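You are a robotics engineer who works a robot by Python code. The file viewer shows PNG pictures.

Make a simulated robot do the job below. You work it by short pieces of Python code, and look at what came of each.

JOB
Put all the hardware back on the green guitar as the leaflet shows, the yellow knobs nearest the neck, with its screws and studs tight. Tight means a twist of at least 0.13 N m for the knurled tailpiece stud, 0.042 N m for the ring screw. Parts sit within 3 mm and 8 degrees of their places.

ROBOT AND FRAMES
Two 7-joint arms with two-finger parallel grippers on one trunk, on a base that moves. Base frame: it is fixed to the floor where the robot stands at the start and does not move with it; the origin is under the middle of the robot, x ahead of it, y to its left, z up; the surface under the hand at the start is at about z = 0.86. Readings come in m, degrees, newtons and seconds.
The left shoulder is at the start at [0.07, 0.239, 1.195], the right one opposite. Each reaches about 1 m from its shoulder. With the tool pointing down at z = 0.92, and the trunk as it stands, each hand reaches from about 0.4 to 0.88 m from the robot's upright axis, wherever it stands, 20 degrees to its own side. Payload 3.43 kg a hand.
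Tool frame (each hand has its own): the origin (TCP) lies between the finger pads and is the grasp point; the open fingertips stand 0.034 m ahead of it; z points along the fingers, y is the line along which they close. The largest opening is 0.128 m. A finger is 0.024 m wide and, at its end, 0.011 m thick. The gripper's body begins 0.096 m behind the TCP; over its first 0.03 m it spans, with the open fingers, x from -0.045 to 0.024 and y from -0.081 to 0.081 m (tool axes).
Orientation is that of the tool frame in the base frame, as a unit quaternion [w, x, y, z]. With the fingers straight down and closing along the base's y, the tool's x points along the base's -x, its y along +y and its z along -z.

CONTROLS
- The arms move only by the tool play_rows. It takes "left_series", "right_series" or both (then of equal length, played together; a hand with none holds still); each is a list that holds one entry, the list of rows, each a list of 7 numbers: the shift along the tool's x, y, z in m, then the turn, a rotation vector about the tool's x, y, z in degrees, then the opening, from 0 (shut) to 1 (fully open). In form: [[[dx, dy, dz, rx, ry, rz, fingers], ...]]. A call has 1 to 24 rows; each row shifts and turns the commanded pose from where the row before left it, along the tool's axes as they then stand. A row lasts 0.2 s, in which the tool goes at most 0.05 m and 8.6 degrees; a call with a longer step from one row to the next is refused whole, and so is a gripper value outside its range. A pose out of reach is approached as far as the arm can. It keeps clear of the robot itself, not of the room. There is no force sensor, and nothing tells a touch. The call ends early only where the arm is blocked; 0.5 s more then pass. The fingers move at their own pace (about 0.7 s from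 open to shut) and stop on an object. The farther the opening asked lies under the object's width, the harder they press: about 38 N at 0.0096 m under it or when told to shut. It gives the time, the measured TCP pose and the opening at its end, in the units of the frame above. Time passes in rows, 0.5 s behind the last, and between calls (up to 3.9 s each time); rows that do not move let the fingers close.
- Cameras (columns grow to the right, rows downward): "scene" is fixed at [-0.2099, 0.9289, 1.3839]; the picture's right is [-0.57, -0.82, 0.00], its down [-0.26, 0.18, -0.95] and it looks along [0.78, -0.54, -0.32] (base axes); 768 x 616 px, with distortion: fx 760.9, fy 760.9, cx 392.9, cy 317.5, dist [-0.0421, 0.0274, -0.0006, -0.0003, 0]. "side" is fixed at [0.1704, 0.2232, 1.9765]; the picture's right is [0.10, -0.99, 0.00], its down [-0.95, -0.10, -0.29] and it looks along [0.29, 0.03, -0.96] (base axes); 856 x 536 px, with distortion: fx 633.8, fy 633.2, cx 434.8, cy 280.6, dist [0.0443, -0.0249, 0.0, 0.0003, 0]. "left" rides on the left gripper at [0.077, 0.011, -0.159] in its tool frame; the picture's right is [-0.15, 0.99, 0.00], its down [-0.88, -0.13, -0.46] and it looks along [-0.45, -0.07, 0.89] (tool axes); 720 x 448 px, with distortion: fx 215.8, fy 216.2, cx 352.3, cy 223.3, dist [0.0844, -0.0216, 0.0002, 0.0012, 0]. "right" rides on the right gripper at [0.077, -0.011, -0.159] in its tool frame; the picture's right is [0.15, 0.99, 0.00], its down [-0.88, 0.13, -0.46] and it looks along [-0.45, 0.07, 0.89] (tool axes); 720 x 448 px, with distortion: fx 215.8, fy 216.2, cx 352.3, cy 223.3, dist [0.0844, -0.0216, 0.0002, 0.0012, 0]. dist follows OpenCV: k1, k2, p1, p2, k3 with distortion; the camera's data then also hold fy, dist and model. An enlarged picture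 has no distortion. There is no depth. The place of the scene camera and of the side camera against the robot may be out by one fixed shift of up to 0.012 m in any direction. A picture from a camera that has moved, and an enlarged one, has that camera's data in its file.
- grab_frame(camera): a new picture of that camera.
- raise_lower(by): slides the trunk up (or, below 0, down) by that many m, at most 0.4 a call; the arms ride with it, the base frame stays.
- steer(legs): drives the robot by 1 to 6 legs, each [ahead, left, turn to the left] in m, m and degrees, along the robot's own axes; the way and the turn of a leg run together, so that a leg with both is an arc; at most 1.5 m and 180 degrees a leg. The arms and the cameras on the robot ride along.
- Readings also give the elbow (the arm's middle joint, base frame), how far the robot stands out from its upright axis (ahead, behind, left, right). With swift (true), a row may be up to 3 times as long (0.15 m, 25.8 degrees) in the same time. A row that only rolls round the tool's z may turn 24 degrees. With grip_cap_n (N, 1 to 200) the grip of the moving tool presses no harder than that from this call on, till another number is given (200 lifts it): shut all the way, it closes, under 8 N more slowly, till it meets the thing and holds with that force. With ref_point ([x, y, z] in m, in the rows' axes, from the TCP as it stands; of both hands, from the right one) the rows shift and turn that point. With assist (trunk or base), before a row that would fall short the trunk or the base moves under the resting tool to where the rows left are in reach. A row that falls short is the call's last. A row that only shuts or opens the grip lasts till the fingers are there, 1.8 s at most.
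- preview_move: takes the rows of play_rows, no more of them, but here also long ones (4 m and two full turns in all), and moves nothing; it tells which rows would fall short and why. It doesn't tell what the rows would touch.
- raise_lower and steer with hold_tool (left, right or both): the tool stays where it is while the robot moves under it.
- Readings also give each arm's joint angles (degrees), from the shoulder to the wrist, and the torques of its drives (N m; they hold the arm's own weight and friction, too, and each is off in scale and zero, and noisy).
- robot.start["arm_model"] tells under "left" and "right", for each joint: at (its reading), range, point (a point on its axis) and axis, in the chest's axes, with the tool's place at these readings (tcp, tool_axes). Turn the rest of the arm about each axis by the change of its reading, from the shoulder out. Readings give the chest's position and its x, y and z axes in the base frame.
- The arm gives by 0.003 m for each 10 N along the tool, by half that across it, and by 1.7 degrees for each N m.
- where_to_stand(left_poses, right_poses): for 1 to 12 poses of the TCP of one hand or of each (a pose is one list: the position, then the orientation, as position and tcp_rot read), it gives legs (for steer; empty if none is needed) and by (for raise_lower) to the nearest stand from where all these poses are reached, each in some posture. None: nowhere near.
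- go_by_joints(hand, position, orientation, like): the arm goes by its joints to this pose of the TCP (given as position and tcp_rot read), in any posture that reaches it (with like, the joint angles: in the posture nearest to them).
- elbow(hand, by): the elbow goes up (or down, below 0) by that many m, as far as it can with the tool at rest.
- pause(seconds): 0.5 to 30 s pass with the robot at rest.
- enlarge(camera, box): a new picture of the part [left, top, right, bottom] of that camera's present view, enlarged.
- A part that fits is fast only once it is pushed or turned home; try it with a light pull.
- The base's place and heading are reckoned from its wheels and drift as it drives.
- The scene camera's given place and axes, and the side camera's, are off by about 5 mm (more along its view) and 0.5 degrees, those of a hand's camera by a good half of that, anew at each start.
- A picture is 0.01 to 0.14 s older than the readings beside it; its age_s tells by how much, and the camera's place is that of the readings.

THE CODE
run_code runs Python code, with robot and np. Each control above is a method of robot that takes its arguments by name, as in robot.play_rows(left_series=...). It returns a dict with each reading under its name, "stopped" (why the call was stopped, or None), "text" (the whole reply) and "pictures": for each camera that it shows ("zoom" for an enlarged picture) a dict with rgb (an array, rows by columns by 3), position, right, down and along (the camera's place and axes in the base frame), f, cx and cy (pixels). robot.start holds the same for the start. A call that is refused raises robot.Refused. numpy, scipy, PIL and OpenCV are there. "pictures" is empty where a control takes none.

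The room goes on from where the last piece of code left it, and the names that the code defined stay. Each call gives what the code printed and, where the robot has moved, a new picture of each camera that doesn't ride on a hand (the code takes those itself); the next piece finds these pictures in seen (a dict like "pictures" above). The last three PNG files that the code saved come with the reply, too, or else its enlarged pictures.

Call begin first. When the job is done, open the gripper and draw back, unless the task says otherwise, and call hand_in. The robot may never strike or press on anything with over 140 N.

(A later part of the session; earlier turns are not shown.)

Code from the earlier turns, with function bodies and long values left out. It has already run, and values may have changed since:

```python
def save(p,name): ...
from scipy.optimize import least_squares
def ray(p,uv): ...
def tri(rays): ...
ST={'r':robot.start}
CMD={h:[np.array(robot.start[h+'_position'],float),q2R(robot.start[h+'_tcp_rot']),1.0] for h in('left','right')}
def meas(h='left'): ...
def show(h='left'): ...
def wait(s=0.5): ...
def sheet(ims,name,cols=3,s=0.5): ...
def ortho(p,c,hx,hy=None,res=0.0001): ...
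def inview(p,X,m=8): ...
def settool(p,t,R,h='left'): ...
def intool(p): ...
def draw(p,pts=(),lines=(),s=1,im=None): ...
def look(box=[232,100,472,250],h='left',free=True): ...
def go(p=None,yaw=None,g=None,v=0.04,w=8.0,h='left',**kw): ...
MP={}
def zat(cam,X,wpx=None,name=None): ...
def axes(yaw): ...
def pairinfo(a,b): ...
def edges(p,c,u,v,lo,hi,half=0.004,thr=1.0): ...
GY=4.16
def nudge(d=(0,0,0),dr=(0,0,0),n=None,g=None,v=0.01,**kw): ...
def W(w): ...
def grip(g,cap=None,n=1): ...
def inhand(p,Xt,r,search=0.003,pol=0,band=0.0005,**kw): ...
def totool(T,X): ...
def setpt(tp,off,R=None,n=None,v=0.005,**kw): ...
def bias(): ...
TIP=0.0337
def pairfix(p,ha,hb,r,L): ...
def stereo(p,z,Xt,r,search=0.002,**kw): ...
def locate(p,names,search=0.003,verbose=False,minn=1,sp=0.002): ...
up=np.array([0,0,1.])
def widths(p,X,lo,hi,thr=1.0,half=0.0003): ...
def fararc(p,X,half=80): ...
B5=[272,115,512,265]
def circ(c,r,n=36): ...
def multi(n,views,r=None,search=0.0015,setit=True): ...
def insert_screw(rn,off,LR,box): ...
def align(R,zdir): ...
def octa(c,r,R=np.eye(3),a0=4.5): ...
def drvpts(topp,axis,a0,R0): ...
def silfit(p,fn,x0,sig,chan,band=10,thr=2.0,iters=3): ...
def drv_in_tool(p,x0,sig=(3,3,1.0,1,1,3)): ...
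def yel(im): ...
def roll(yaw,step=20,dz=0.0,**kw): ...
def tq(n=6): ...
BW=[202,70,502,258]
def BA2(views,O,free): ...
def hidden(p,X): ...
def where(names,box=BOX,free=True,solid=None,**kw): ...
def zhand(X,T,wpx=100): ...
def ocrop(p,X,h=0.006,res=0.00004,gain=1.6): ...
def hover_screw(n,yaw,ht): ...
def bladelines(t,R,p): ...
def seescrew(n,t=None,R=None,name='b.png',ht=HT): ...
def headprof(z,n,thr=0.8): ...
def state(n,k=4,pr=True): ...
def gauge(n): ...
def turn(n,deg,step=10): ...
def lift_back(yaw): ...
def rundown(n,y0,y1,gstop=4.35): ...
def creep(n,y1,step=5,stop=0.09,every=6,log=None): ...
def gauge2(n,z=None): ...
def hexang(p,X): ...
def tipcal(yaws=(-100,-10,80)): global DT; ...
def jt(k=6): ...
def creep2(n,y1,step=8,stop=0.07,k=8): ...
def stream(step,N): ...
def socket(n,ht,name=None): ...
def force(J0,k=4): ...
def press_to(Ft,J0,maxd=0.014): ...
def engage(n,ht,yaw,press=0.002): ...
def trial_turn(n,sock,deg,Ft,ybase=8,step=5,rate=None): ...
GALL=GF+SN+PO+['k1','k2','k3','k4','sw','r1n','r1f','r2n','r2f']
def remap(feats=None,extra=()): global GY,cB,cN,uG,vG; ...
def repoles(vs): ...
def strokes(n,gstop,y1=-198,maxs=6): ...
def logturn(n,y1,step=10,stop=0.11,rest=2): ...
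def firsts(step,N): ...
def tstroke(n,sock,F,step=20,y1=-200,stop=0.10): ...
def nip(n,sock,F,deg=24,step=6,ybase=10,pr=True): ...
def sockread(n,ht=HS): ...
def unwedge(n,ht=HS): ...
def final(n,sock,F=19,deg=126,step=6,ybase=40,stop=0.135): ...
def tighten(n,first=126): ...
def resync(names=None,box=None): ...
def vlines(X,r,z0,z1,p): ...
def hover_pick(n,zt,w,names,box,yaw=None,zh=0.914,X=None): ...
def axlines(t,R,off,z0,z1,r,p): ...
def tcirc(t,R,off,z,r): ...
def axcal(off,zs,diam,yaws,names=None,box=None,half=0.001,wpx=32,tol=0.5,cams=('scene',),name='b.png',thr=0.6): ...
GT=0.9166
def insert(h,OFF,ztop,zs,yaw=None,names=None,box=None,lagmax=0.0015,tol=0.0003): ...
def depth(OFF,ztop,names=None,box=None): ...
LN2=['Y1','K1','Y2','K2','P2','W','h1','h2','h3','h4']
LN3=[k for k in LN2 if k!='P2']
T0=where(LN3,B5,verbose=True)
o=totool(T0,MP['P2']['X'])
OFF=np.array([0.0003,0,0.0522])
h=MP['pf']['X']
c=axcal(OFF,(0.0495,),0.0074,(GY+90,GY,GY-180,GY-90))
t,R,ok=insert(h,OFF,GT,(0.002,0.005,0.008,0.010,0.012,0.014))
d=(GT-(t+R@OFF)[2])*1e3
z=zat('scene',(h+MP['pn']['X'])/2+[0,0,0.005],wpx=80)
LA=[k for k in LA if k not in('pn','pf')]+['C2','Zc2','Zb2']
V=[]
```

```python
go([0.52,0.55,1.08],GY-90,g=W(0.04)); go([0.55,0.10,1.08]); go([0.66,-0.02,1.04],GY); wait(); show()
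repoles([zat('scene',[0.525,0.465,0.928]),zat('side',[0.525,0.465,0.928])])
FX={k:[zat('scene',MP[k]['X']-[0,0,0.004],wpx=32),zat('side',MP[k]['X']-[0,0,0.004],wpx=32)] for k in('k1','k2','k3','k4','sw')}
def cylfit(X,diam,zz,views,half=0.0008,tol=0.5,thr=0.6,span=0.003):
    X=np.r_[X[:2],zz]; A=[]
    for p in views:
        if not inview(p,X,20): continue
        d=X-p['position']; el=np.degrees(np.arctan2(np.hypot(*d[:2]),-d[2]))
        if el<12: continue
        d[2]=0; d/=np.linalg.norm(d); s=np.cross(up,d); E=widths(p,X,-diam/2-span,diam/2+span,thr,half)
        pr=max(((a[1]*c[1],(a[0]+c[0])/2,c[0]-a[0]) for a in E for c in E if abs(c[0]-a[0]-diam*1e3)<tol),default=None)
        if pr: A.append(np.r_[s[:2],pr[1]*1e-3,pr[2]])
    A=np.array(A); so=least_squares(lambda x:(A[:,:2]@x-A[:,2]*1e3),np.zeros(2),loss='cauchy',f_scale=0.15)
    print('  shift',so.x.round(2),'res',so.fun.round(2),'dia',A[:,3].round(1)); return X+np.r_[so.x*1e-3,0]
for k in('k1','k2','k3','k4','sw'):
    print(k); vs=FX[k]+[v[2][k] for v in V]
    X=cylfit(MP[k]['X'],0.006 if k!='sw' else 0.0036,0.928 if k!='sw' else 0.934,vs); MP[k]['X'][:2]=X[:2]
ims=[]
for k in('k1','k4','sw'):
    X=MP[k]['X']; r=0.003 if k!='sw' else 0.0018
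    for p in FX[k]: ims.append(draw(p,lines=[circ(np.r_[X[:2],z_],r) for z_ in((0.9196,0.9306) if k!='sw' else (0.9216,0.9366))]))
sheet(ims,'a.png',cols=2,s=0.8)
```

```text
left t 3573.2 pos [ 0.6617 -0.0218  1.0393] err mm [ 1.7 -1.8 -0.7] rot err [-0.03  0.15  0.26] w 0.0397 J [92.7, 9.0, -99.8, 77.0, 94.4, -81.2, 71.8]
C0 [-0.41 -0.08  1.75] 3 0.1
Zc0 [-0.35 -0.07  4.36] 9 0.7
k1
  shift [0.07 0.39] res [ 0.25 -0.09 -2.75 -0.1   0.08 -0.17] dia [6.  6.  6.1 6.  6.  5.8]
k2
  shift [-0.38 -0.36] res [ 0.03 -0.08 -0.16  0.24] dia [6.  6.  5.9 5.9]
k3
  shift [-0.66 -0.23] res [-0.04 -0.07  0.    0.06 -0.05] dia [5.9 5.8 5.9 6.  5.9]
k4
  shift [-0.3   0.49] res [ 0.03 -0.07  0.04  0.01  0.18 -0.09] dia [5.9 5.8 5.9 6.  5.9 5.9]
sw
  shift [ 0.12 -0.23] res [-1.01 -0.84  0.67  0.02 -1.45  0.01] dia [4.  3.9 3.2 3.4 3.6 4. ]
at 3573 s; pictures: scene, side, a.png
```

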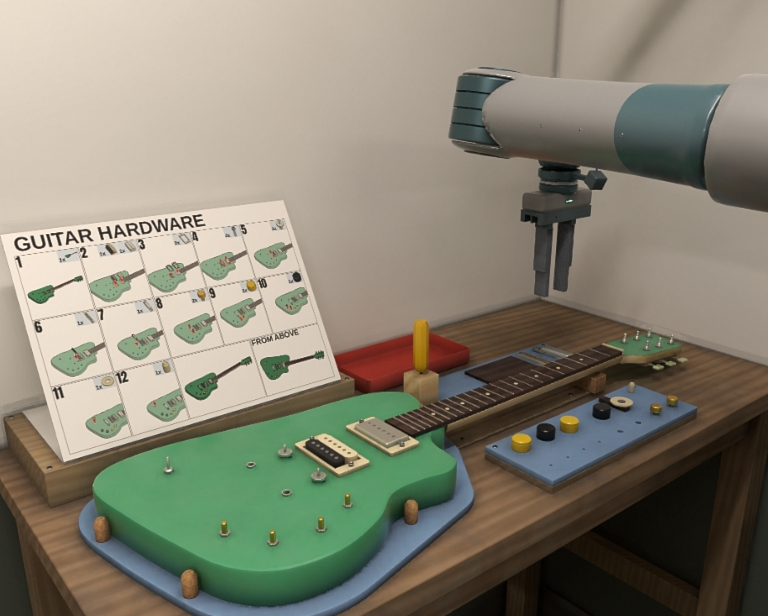

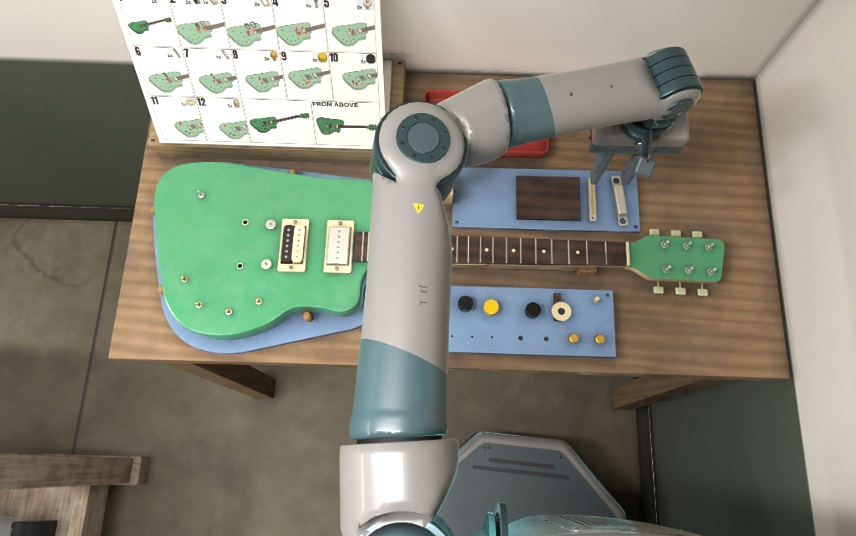

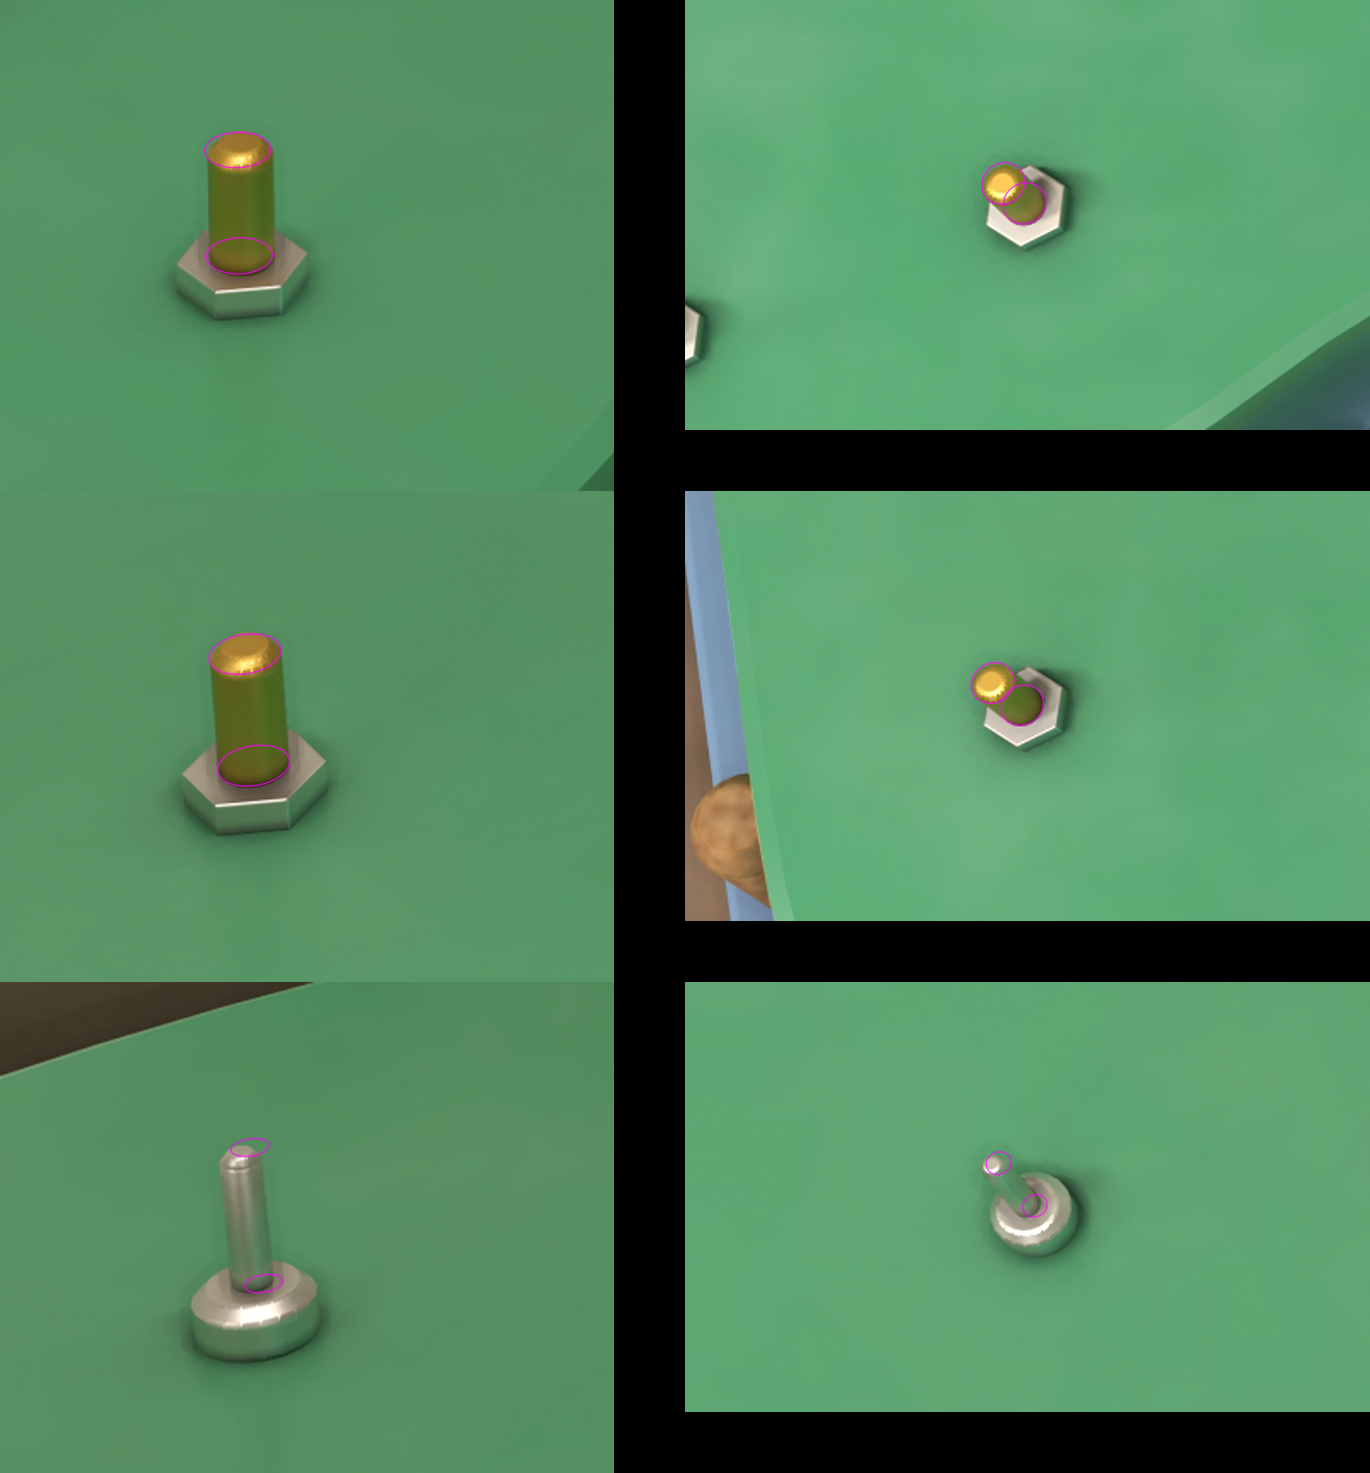

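```python
for i,v in enumerate(V):
    p=v[0]; T=locate(p,[n for n in LA if inview(p,MP[n]['X'],3) and not hidden(p,MP[n]['X'])]); print(p['used'],round(p['resid'],2))
    for k in v[2]: settool(v[2][k],*T)
for k in('k1','k2','k3','k4','sw'):
    print(k); vs=FX[k]+[V[i][2][k] for i in(0,2,3)]
    X=cylfit(MP[k]['X'],0.006 if k!='sw' else 0.004,0.928 if k!='sw' else 0.933,vs,tol=0.3); MP[k]['X'][:2]=X[:2]
    Xb=cylfit(MP[k]['X'],0.006 if k!='sw' else 0.004,0.9235 if k!='sw' else 0.926,FX[k][:1]*2,tol=0.3)
for a,b in(('wn','pn'),('wf','pf')):
    MP[a]=dict(X=np.r_[MP[b]['X'][:2],0.9226],r=0.009); GALL.append(a)
    multi(a,[zat('scene',MP[a]['X'],wpx=40),zat('side',MP[a]['X'],wpx=40)]+[v[2][b] for v in V])
print(pairinfo('wn','wf'),pairinfo('brn','brf'))
ims=[draw(p,lines=[circ(np.r_[MP['sw']['X'][:2],z_],r_) for z_,r_ in((0.9216,0.002),(0.9352,0.002),(0.9166,0.006),(0.9201,0.006))]) for p in FX['sw']]
sheet(ims,'c.png',cols=2,s=0.8)
LF=['brn','brf','tpn','tpf','mf1','mf2']
T=where(LF,BW,verbose=True); save(draw(ST['p'],pts=[MP[k]['X'] for k in LF]),'a.png')
save(np.vstack([zhand([0.682,-0.023,0.876],T,wpx=120)['rgb'][:,:720],zat('scene',[0.682,-0.04,0.876],wpx=100)['rgb'][:,:720]]),'b.png')
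```

```text
['bn', 'bf', 'Zc0', 'Zb0', 'Zb3', 'Zb5', 'Zb2'] 0.15
['bn', 'C2'] 0.01
['bn', 'bf', 'Zb0', 'Zb3', 'Zb2'] 0.18
['bn', 'bf', 'Zc0', 'Zc3', 'Zb0', 'Zc2'] 0.83
k1
  shift [-0.23 -0.11] res [ 0.04 -0.01 -2.55  0.16 -0.05] dia [5.9 6.  6.  6.  5.8]
  shift [-0.01 -0.02] res [0. 0.] dia [6. 6.]
k2
  shift [-0.05  0.02] res [ 0.02 -0.05 -0.06  0.05] dia [6.  6.  5.8 5.9]
  shift [0. 0.] res [0. 0.] dia [5.9 5.9]
k3
  shift [-0.06 -0.  ] res [-0.05 -0.    0.02 -0.08] dia [6.  5.9 6.  5.9]
  shift [0.02 0.05] res [0. 0.] dia [5.9 5.9]
k4
  shift [-0.12 -0.06] res [-0.05  1.18  0.02 -0.01 -0.06] dia [5.9 6.  5.9 5.9 5.9]
  shift [0.02 0.05] res [0. 0.] dia [5.9 5.9]
sw
  shift [-0.25 -0.16] res [-1.23 -0.8   0.04  0.  ] dia [4.  3.8 4.2 3.9]
  shift [0.35 1.17] res [-0. -0.] dia [4. 4.]
wn [0.48   0.548  0.9227] moved [-0.3  -0.45  0.11] res [0.18 0.13 0.17 0.28 0.17 0.17]
wf [0.5544 0.5534 0.9227] moved [ 0.3  -0.49  0.09] res [0.16 0.14 0.25 0.19 0.16 0.08]
(array([0.5172, 0.5507, 0.9227]), np.float64(4.093552154153674), np.float64(0.07463542510659653)) (array([ 0.6822, -0.0232,  0.8766]), np.float64(4.1156980608478255), np.float64(0.07408974942000368))
0  brn:[-0.8  0.7]q0.93 brf:[-0.8  0.8]q0.90 tpn:[-0.8  0.8]q0.85
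at 3573 s; pictures: c.png, a.png, b.png
```

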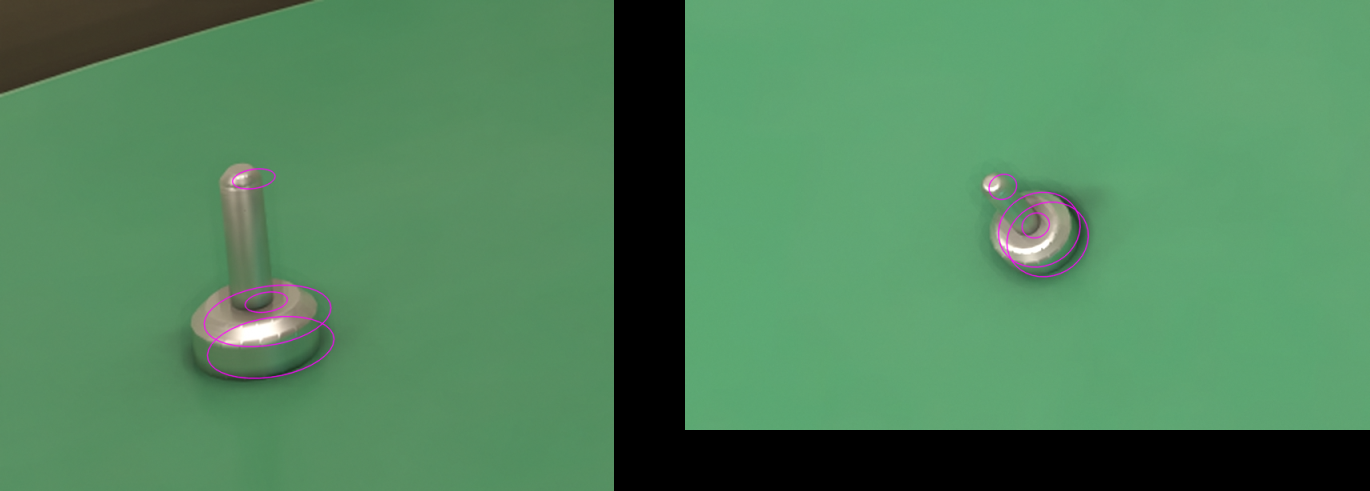

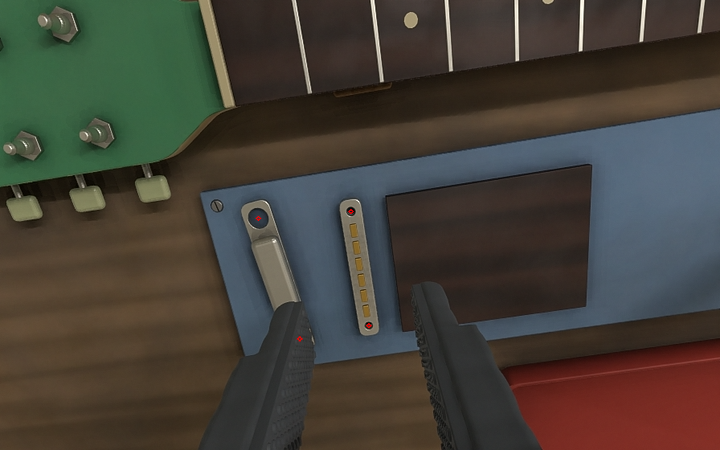

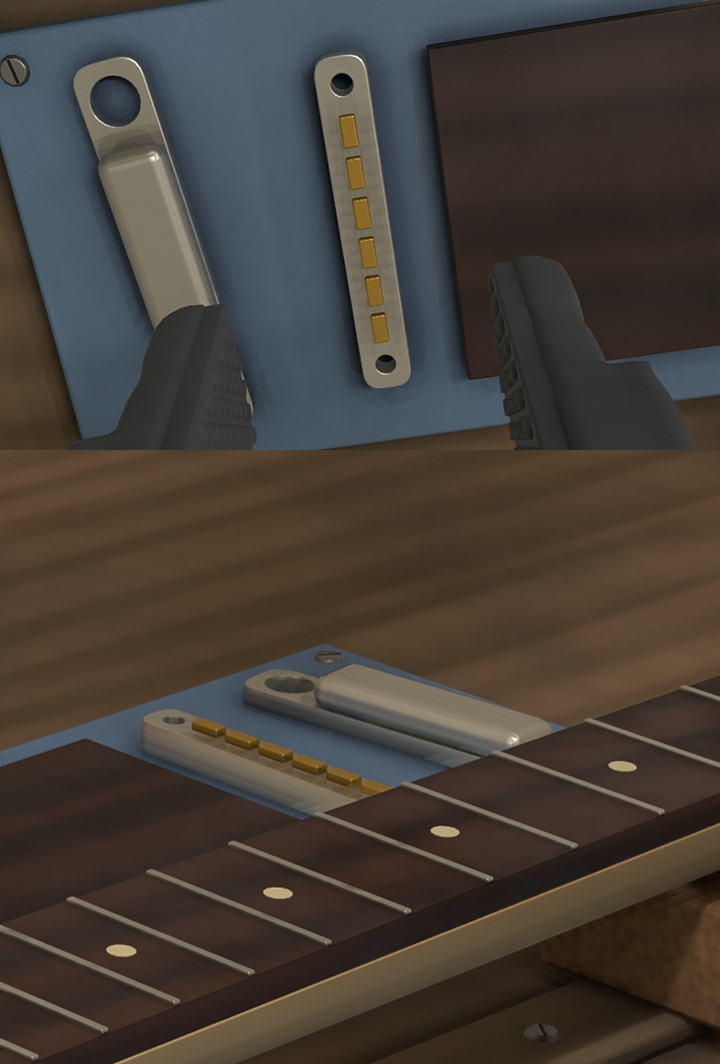

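```python
cb,yb,Lb=pairinfo('brn','brf'); ub,vb=axes(yb)
q=zhand(cb,T,wpx=120); z=zat('scene',[0.682,-0.04,0.876],wpx=100); zs_=zat('side',cb,wpx=80)
print('plate corner',tri([ray(q,[469,378]),ray(z,[85,290])]))
print('across',edges(q,cb+ub*0.0,vb,ub,-0.012,0.03,0.001)); print('across end',edges(q,cb-ub*0.037,vb,ub,-0.012,0.012,0.0005))
print('along',edges(q,cb+[0,0,0.002],ub,vb,-0.05,0.05,0.0008,2.0))
o,xs,ys=ortho(q,cb+[0,0,0.002],0.05,0.02,res=0.0001); save(np.clip(np.rot90(o)*1.5,0,255).astype(np.uint8),'a.png')
ct,yt,Lt=pairinfo('tpn','tpf'); print(ct,yt,Lt)
z=zat('scene',MP['brf']['X']+[0,-0.02,0],wpx=48)
save(draw(z,lines=[[cb+ub*a+vb*0.006+[0,0,dz] for a in(0,0.044)] for dz in(0,-0.007)]),'b.png')
```

```text
plate corner (array([0.7277, 0.0014, 0.8738]), [np.float64(0.0007480342374409169), np.float64(0.0007480342374406526)])
across [(-9.2, 1.8), (-8.55, 1.4), (-7.9, 1.4), (-7.0, 2.7), (-6.35, 16.8), (-4.95, 1.2), (-2.8, 1.4), (-1.8, 1.0), (1.4, 1.4), (1.9, 1.1), (6.0, 5.7), (6.55, 13.0), (7.3, 1.3), (18.45, 1.4), (19.55, 1.9), (20.7, 2.1), (21.25, 1.0), (21.9, 3.1)]
across end [(-10.05, 1.4), (-9.15, 2.3), (-8.2, 1.2), (-7.5, 1.6), (-6.9, 1.9), (-6.3, 17.0), (-3.2, 2.3), (-2.7, 13.9), (-2.25, 1.2), (-1.85, 6.0), (0.35, 1.4), (1.9, 1.1), (2.75, 18.2), (6.0, 6.2), (6.5, 15.8)]
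along [(-44.05, 15.5), (-43.55, 6.4), (-39.85, 20.9), (-36.1, 5.9), (-34.55, 17.0), (-34.05, 6.3), (-30.05, 14.9), (-29.5, 12.6), (-28.95, 3.4), (-22.15, 5.8), (-21.7, 7.3), (-19.65, 14.5), (-19.1, 14.6), (-18.55, 5.2), (-11.7, 5.4), (-11.3, 7.5), (-9.3, 12.9), (-8.65, 15.6), (-8.15, 6.4), (-1.3, 4.4), (-0.85, 6.5), (1.1, 12.6), (1.75, 14.1), (2.3, 4.8), (9.15, 3.7), (9.6, 6.4), (11.45, 14.0), (12.15, 13.2), (12.75, 4.8), (19.55, 3.6), (20.0, 6.3), (21.85, 12.0), (22.6, 14.0), (23.15, 6.3), (30.4, 6.9), (33.8, 17.9), (35.9, 6.3), (39.15, 19.3), (39.65, 8.5), (43.3, 9.0)]
[ 0.686  -0.0746  0.8736] 10.095330767406455 0.0821052035668199
at 3573 s; pictures: a.png, b.png
```

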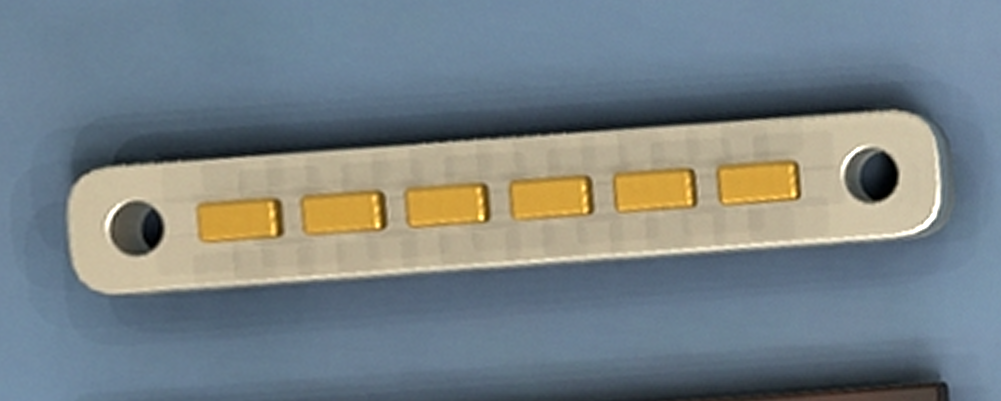

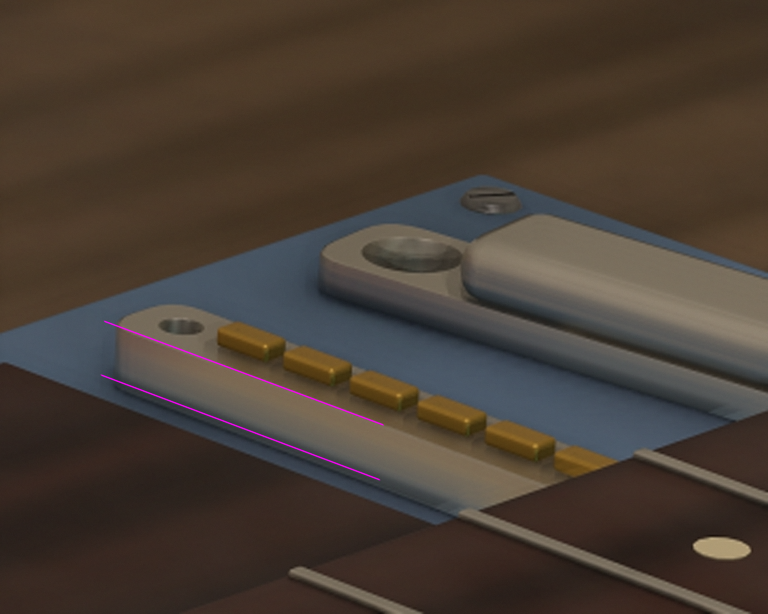

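```python
MP['cb']=dict(X=cb,r=0.001)
t,R=hover_pick('cb',0.8707,0.0175,LF,BW,yaw=yb,zh=0.886)
print(totool((t,R),MP['brn']['X'])*1e3,totool((t,R),MP['brf']['X'])*1e3,ST['p']['used'])
save(draw(ST['p'],pts=[MP[k]['X'] for k in LF]),'a.png'); zat('scene',cb,wpx=80,name='b.png')
```

```text
servo 3 e [ 0.39 -1.07 -0.31] rot [-0.29  0.09  0.27] b [ 1.36 -1.06 -0.64] 3 0.13
  servo 5 e [ 0.63 -0.37  0.42] rot [ 0.35  0.17 -0.18] b [ 0.57 -0.88 -1.04] 3 0.05
[36.4242 -0.3433 27.2588] [-37.6645  -0.5688  27.5709] ['brn', 'brf', 'tpn']
at 3594 s; pictures: scene, side, a.png, b.png
```

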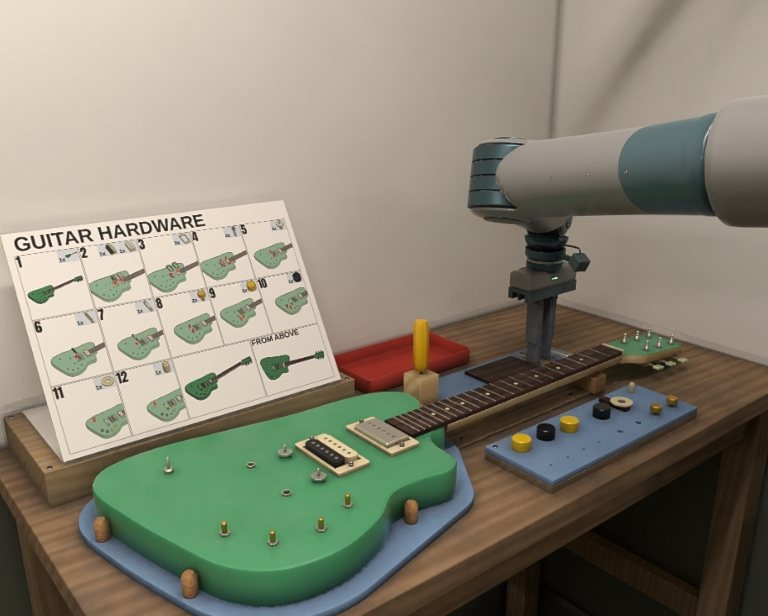

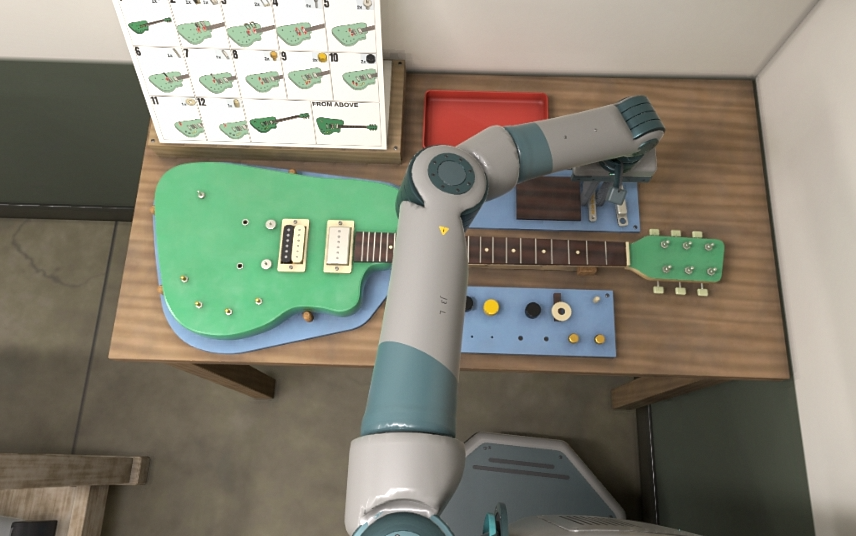

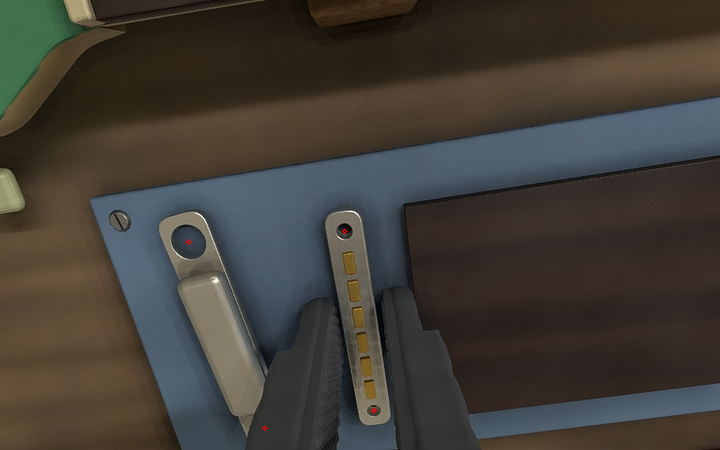

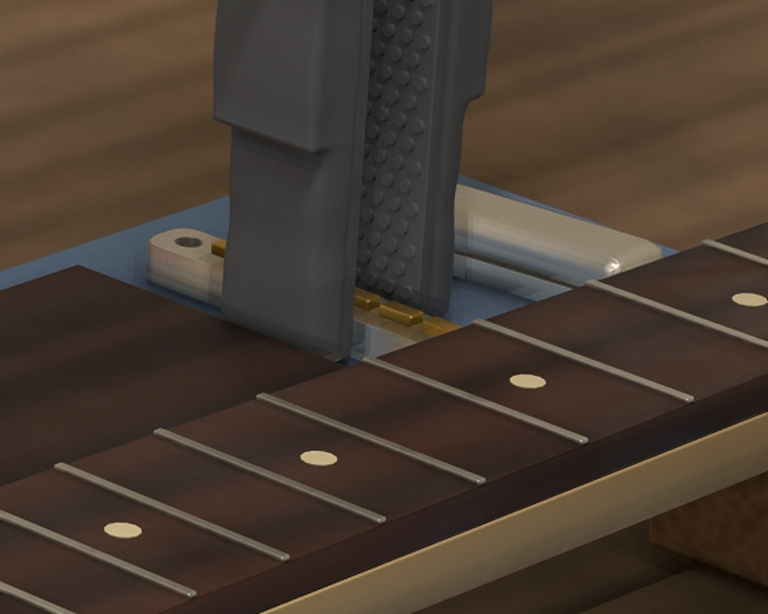

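```python
ha=totool((t,R),MP['brn']['X']); hb=totool((t,R),MP['brf']['X'])
print(grip(0,cap=35)); nudge([0,0,0.012],v=0.004); go(np.r_[CMD['left'][0][:2],1.03],v=0.03); wait()
BI2=[292,140,412,260]
p=look([282,140,442,240]); ha,hb,qq=pairfix(p,ha,hb,0.0027,Lb); print(ha*1e3,hb*1e3,qq,ST['r']['left_gripper_width'])
cw,yw_,Lw=pairinfo('wn','wf')
go([0.53,0.02,1.03]); go([cw[0],cw[1],1.03],GY); go([cw[0],cw[1],0.985],v=0.02); wait(); show()
LB=LA+['wn','wf']
t,R=where(LB,BW,verbose=True); p=look([282,140,442,240]); ha,hb,qq=pairfix(p,ha,hb,0.0027,Lb); print(ha*1e3,hb*1e3,qq)
save(draw(ST['p'],pts=[MP[k]['X'] for k in LB]),'a.png')
z=zat('scene',t+R@(ha+hb)/2,wpx=90); p=settool(p,t,R); print(stereo(p,z,ha,0.0027),stereo(p,z,hb,0.0027))
save(draw(z,lines=[tcirc(t,R,h_,h_[2],0.0027) for h_ in(ha,hb)]),'b.png')
```

```text
0.012
[34.4996 -0.3222 35.9675] [-39.589   -0.0644  36.2943] (np.float64(0.9583333333333334), np.float64(0.3472222222222222)) 0.012
left t 3604.8 pos [0.5174 0.5495 0.9849] err mm [ 0.2077 -1.2008 -0.1   ] rot err [-0.01  0.25  0.25] w 0.012 J [92.4, 76.2, -107.2, 99.7, 88.1, -75.3, 27.9]
0  bn:[0.4 0.4]q1.00 bf:[0.4 0.5]q0.97 C0:[0.5 0.2]q0.76 C3:[0.5 0.3]q0.81 C5:[0.6 0.3]q0.75 Zc0:[0.3 0.5]q0.81 Zc3:[0.3 0.4]q0.88 Zc5:[0.3 0.5]q0.90 Zb3:[0.4 0.5]q1.00 Zb5:[0.3 0.5]q1.00 C2:[0.5 0.3]q0.78 Zc2:[0.4 0.4]q0.78 wn:[0.3 0.5]q0.76
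[33.5821 -0.5909 39.9839] [-40.5066  -0.7809  40.3174] (np.float64(0.9861111111111112), np.float64(0.3611111111111111))
(array([ 0.034 , -0.0008,  0.0389]), np.float64(0.33), np.float64(0.96), np.float64(0.42)) (array([-0.0397, -0.0014,  0.0401]), np.float64(0.87), np.float64(0.39), np.float64(0.38))
at 3605 s; pictures: scene, side, a.png, b.png
```

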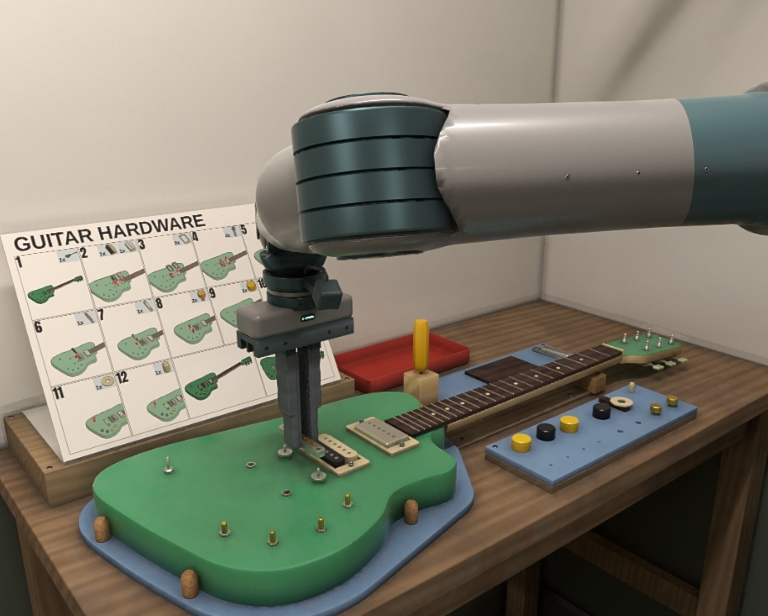

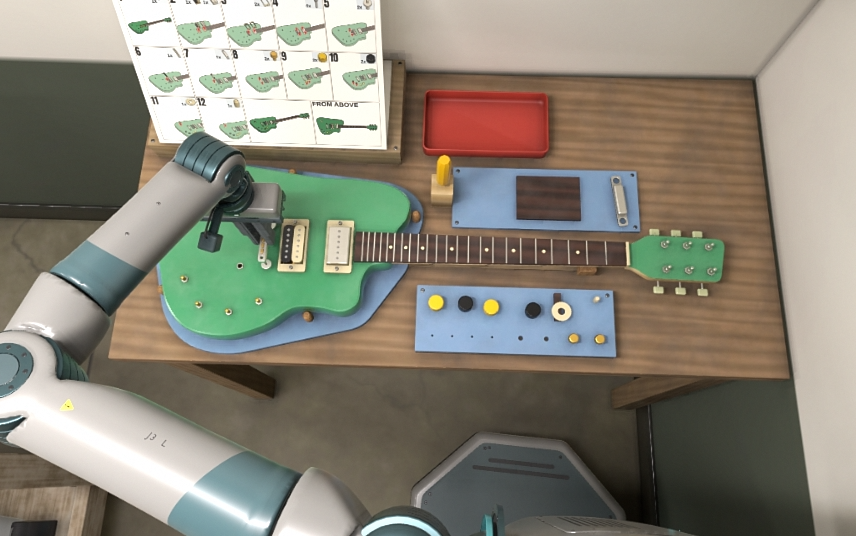

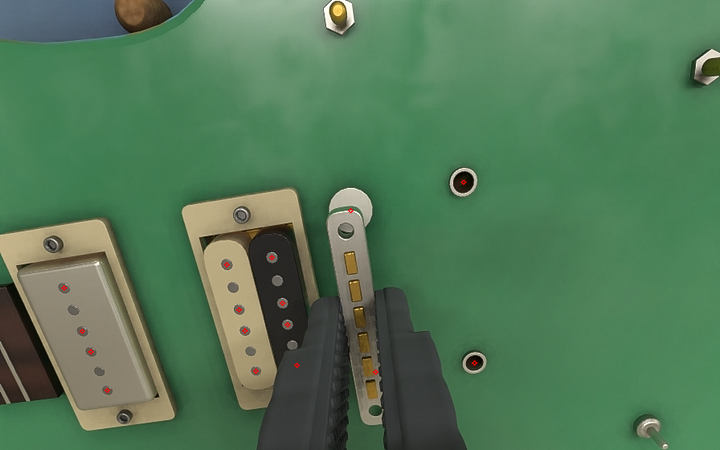

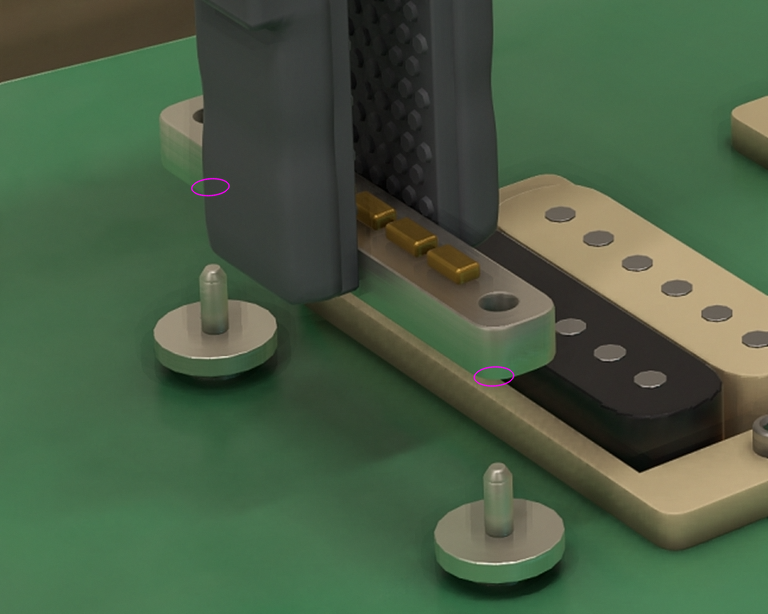

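```python
ha=np.array([0.03642,0,0.02726]); hb=np.array([-0.03766,0,0.02757])
print(stereo(p,z,ha,0.0027)); d=inhand(p,ha,0.0027); print(d['X']*1e3,d['q'])
pt=intool(p)
for x in(0.04,0.028,0.02,-0.034,-0.041): print(x,edges(pt,[x,0,0.0274],np.array([0,1.,0]),np.array([1.,0,0]),-0.009,0.009,0.0005,3))
print(edges(pt,[0,-0.001,0.0274],np.array([1.,0,0]),np.array([0,1.,0]),-0.047,-0.03,0.0004,2))
save(draw(z,lines=[tcirc(t,R,h_,h_[2],0.0027) for h_ in(ha,hb)]+[circ(MP[k]['X'],0.009) for k in('wn','wf')]),'b.png'); save(draw(p,lines=[tcirc(t,R,h_,h_[2],0.0027) for h_ in(ha,hb)],s=1.5),'a.png')
```

```text
(array([0.0364, 0.0001, 0.0271]), np.float64(0.04), np.float64(0.97), np.float64(0.89))
[36.3994  0.1597 27.26  ] 0.9861111111111112
0.04 [(-6.0, 11.7), (5.75, 3.2), (6.25, 17.7), (6.8, 14.9)]
0.028 [(-6.3, 9.0), (-5.95, 9.6), (-2.05, 9.5), (-1.6, 10.2), (1.65, 11.3), (2.05, 15.1), (6.45, 10.1)]
0.02 [(-6.3, 7.6), (-5.95, 9.7), (6.45, 8.7)]
-0.034 [(-6.35, 14.9), (2.75, 20.2)]
-0.041 []
[(-35.2, 28.1), (-32.1, 7.9)]
at 3605 s; pictures: b.png, a.png
```

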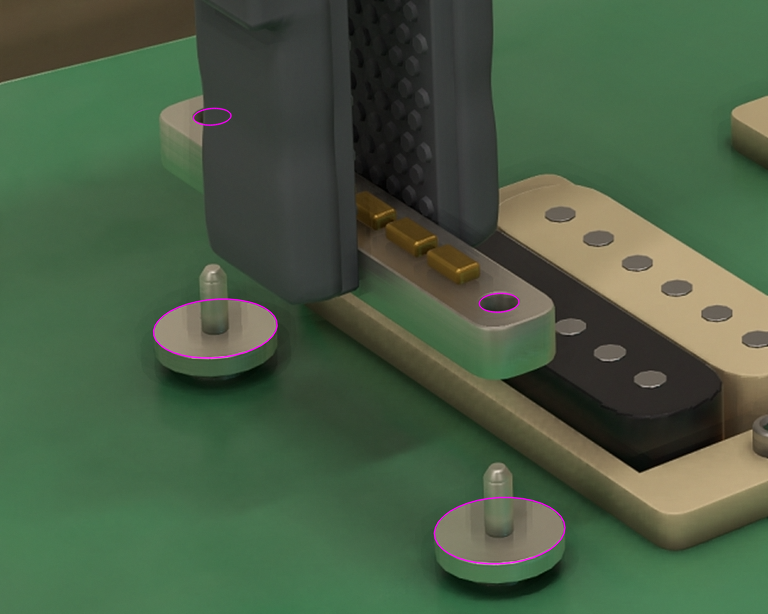

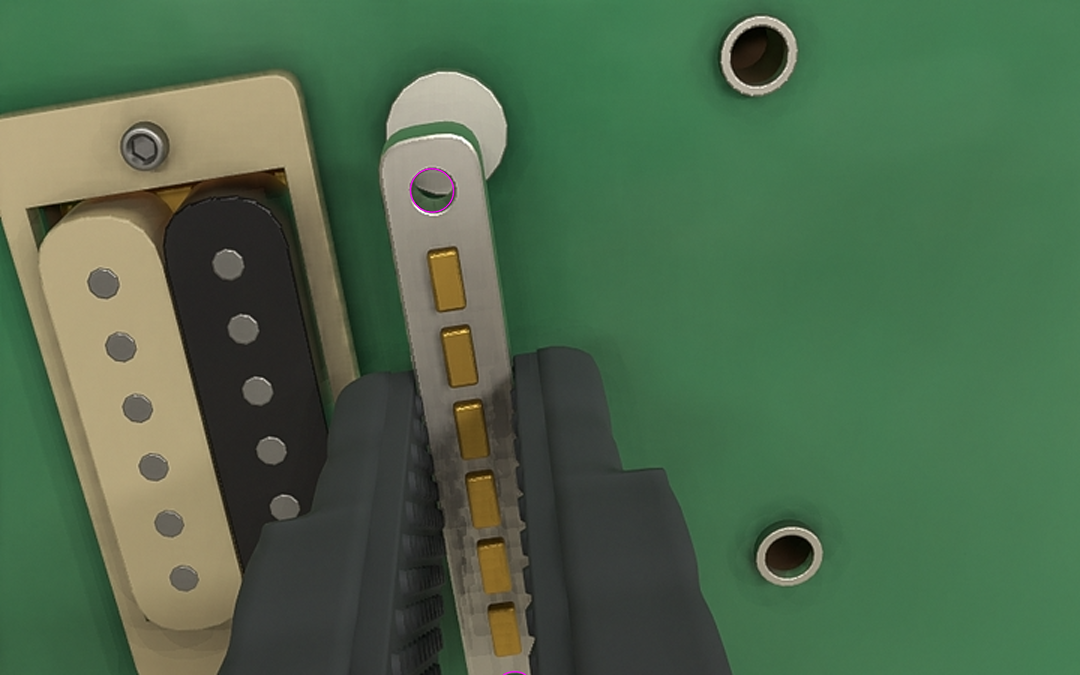

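```python
OFF=np.array([-0.00063,0.0001,0.0354]); PT=0.9329
t,R,ok=insert(cw,OFF,PT,(0.002,0.004,0.007,0.009,0.0105,0.012),yaw=yw_,names=LA)
print('bottom z',(t+R@OFF)[2]); zat('scene',cw+[0,0,0.005],wpx=90,name='b.png'); save(look([282,140,442,240]),'a.png')
```

```text
servo 1 e [0.35 0.02 0.11] rot [-0.2   0.06 -0.19] b [-0.34 -0.98 -0.37] 12 0.35
  servo 3 e [ 0.92 -0.91 -0.51] rot [-0.12 -0.06  0.31] b [-1.18  0.06  0.16] 12 0.3
  servo 1 e [ 0.05 -0.18 -0.21] rot [-0.17  0.06  0.29] b [-0.54 -0.44 -0.01] 12 0.38
  servo 6 e [-0.96 -0.35  0.8 ] rot [-0.09 -0.06 -0.23] b [ 0.39 -0.28 -0.83] 12 0.27
  z cmd 0.9309 act 0.9303 dev [-0.14 -0.02 -0.59] tilt [0.13 0.22 0.4 ] w 0.012 12
  z cmd 0.9289 act 0.9287 dev [ 0.43  0.13 -0.24] tilt [0.08 0.16 0.39] w 0.012 12
  z cmd 0.9259 act 0.9255 dev [ 0.15  0.23 -0.38] tilt [0.12 0.24 0.38] w 0.012 12
  z cmd 0.9239 act 0.9234 dev [-0.14  0.29 -0.48] tilt [0.19 0.27 0.38] w 0.012 12
  z cmd 0.9224 act 0.9225 dev [ 0.18 -0.23  0.05] tilt [0.19 0.21 0.4 ] w 0.012 12
  z cmd 0.9209 act 0.9222 dev [ 0.14 -0.09  1.26] tilt [-0.05 -0.03  0.37] w 0.012 12
bottom z 0.9221586780488927
at 3627 s; pictures: scene, side, b.png, a.png
```

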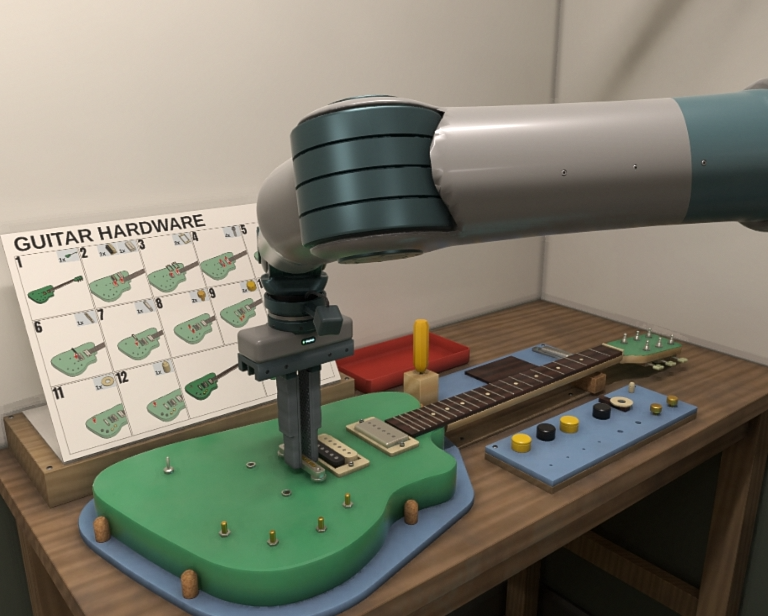

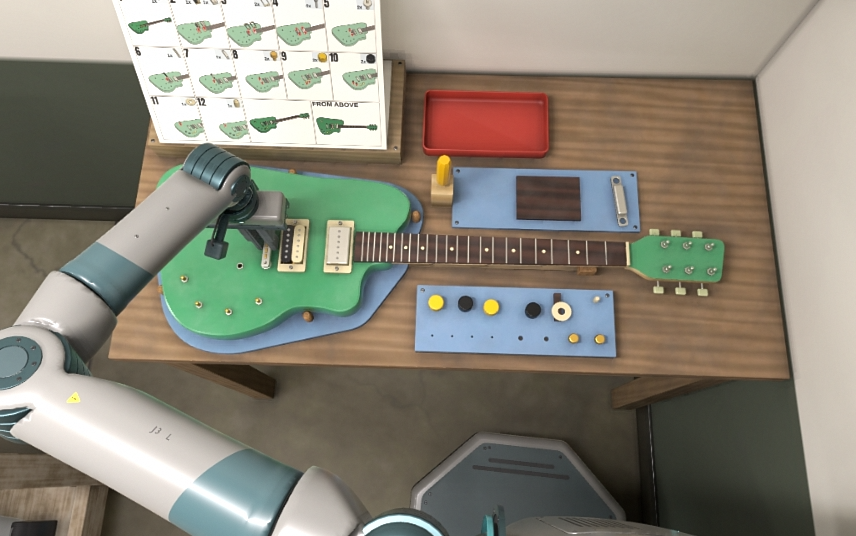

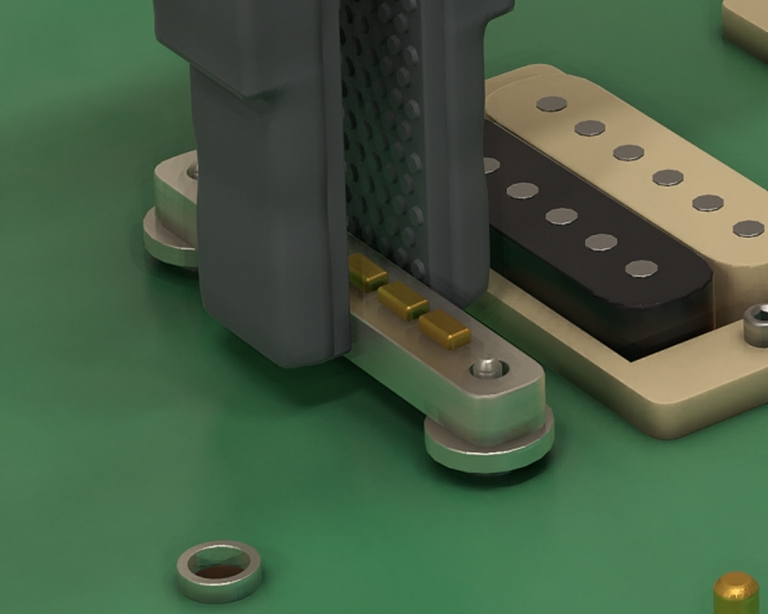

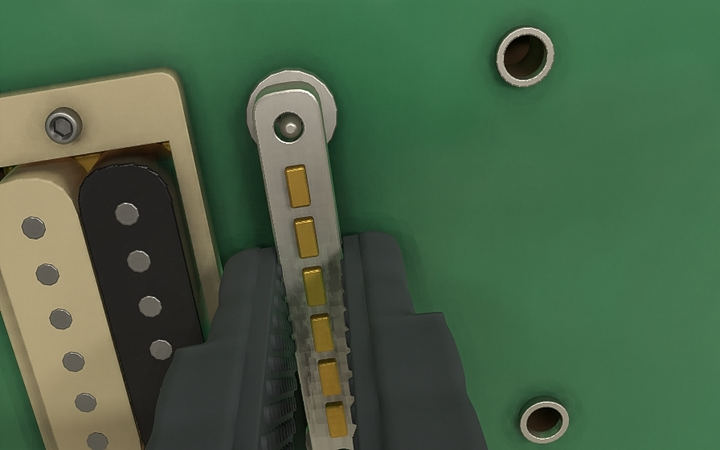

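```python
nudge([0,0,-0.003],v=0.002); wait(); a=depth(OFF,0.9227); setpt(a-bias()-[0,0,0.001],OFF,v=0.003); wait()
grip(W(0.0175)); nudge([0,0,0.02],v=0.01); go(np.r_[CMD['left'][0][:2],1.04]); wait()
zat('scene',cw+[0,0,0.005],wpx=90,name='c.png')
go([0.53,0.02,1.04],g=W(0.04)); go([ct[0],ct[1],1.02],yt); go([ct[0],ct[1],0.95],v=0.02); wait(); show()
LF=['tpn','tpf','mf1','mf2','mf3']
T=where(LF,BW,verbose=True); save(draw(ST['p'],pts=[MP[k]['X'] for k in LF]),'a.png')
ut,vt=axes(yt); q=zhand(ct,T,wpx=140)
for x,dz in((-0.041,0),(0,0),(0,0.005),(0.041,0)): print(x,dz,edges(q,ct+ut*x+[0,0,dz],vt,ut,-0.013,0.013,0.001,2))
print('along',edges(q,ct,ut,vt,-0.055,0.055,0.0008,3.0))
z=zat('scene',MP['tpf']['X']+[-0.015,0,0],wpx=48)
save(draw(z,lines=[[ct+ut*a+vt*0.009+[0,0,dz] for a in(0,0.049)] for dz in(0,-0.005)]+[[ct+ut*a+[0,0,0.007] for a in(0,0.03)]]),'b.png')
```

```text
depth 0.54 lag 4.3 w 0.012
left t 3641.2 pos [ 0.6883 -0.0744  0.9517] err mm [2.3305 0.2079 1.7   ] rot err [0.02 0.14 0.27] w 0.0399 J [84.9, -1.6, -103.1, 58.7, 92.2, -76.3, 71.0]
0  tpn:[-1.5 -0.6]q1.00 tpf:[-1.8 -0.7]q0.99 mf3:[-1.8 -1.8]q0.65
-0.041 0 [(-10.25, 2.2), (-8.85, 16.5), (-6.55, 6.6), (-6.15, 17.0), (4.45, 2.3), (6.25, 19.2), (8.5, 9.7), (8.95, 19.8)]
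0 0 [(-11.75, 2.5), (-10.05, 2.4), (-9.3, 12.6), (5.2, 2.1), (7.45, 4.2), (9.1, 6.6)]
0 0.005 [(-11.3, 2.5), (-9.55, 2.5), (-8.9, 12.8), (-7.6, 2.0), (7.55, 4.4), (9.15, 6.6)]
0.041 0 [(-11.5, 2.5), (-8.8, 17.4), (-6.6, 2.4), (-6.1, 15.8), (-5.35, 2.4), (6.25, 21.0), (8.55, 2.3), (9.05, 14.2)]
along [(-47.5, 23.7), (-47.05, 20.8), (-46.1, 4.8), (-34.7, 14.3), (-34.35, 3.4), (-26.75, 4.7), (-26.3, 4.8), (-25.65, 6.8), (-24.55, 3.6), (32.4, 3.9), (33.0, 3.7), (35.0, 13.6), (47.4, 18.3), (47.85, 6.9), (51.05, 11.0)]
at 3641 s; pictures: scene, side, c.png, a.png, b.png
```

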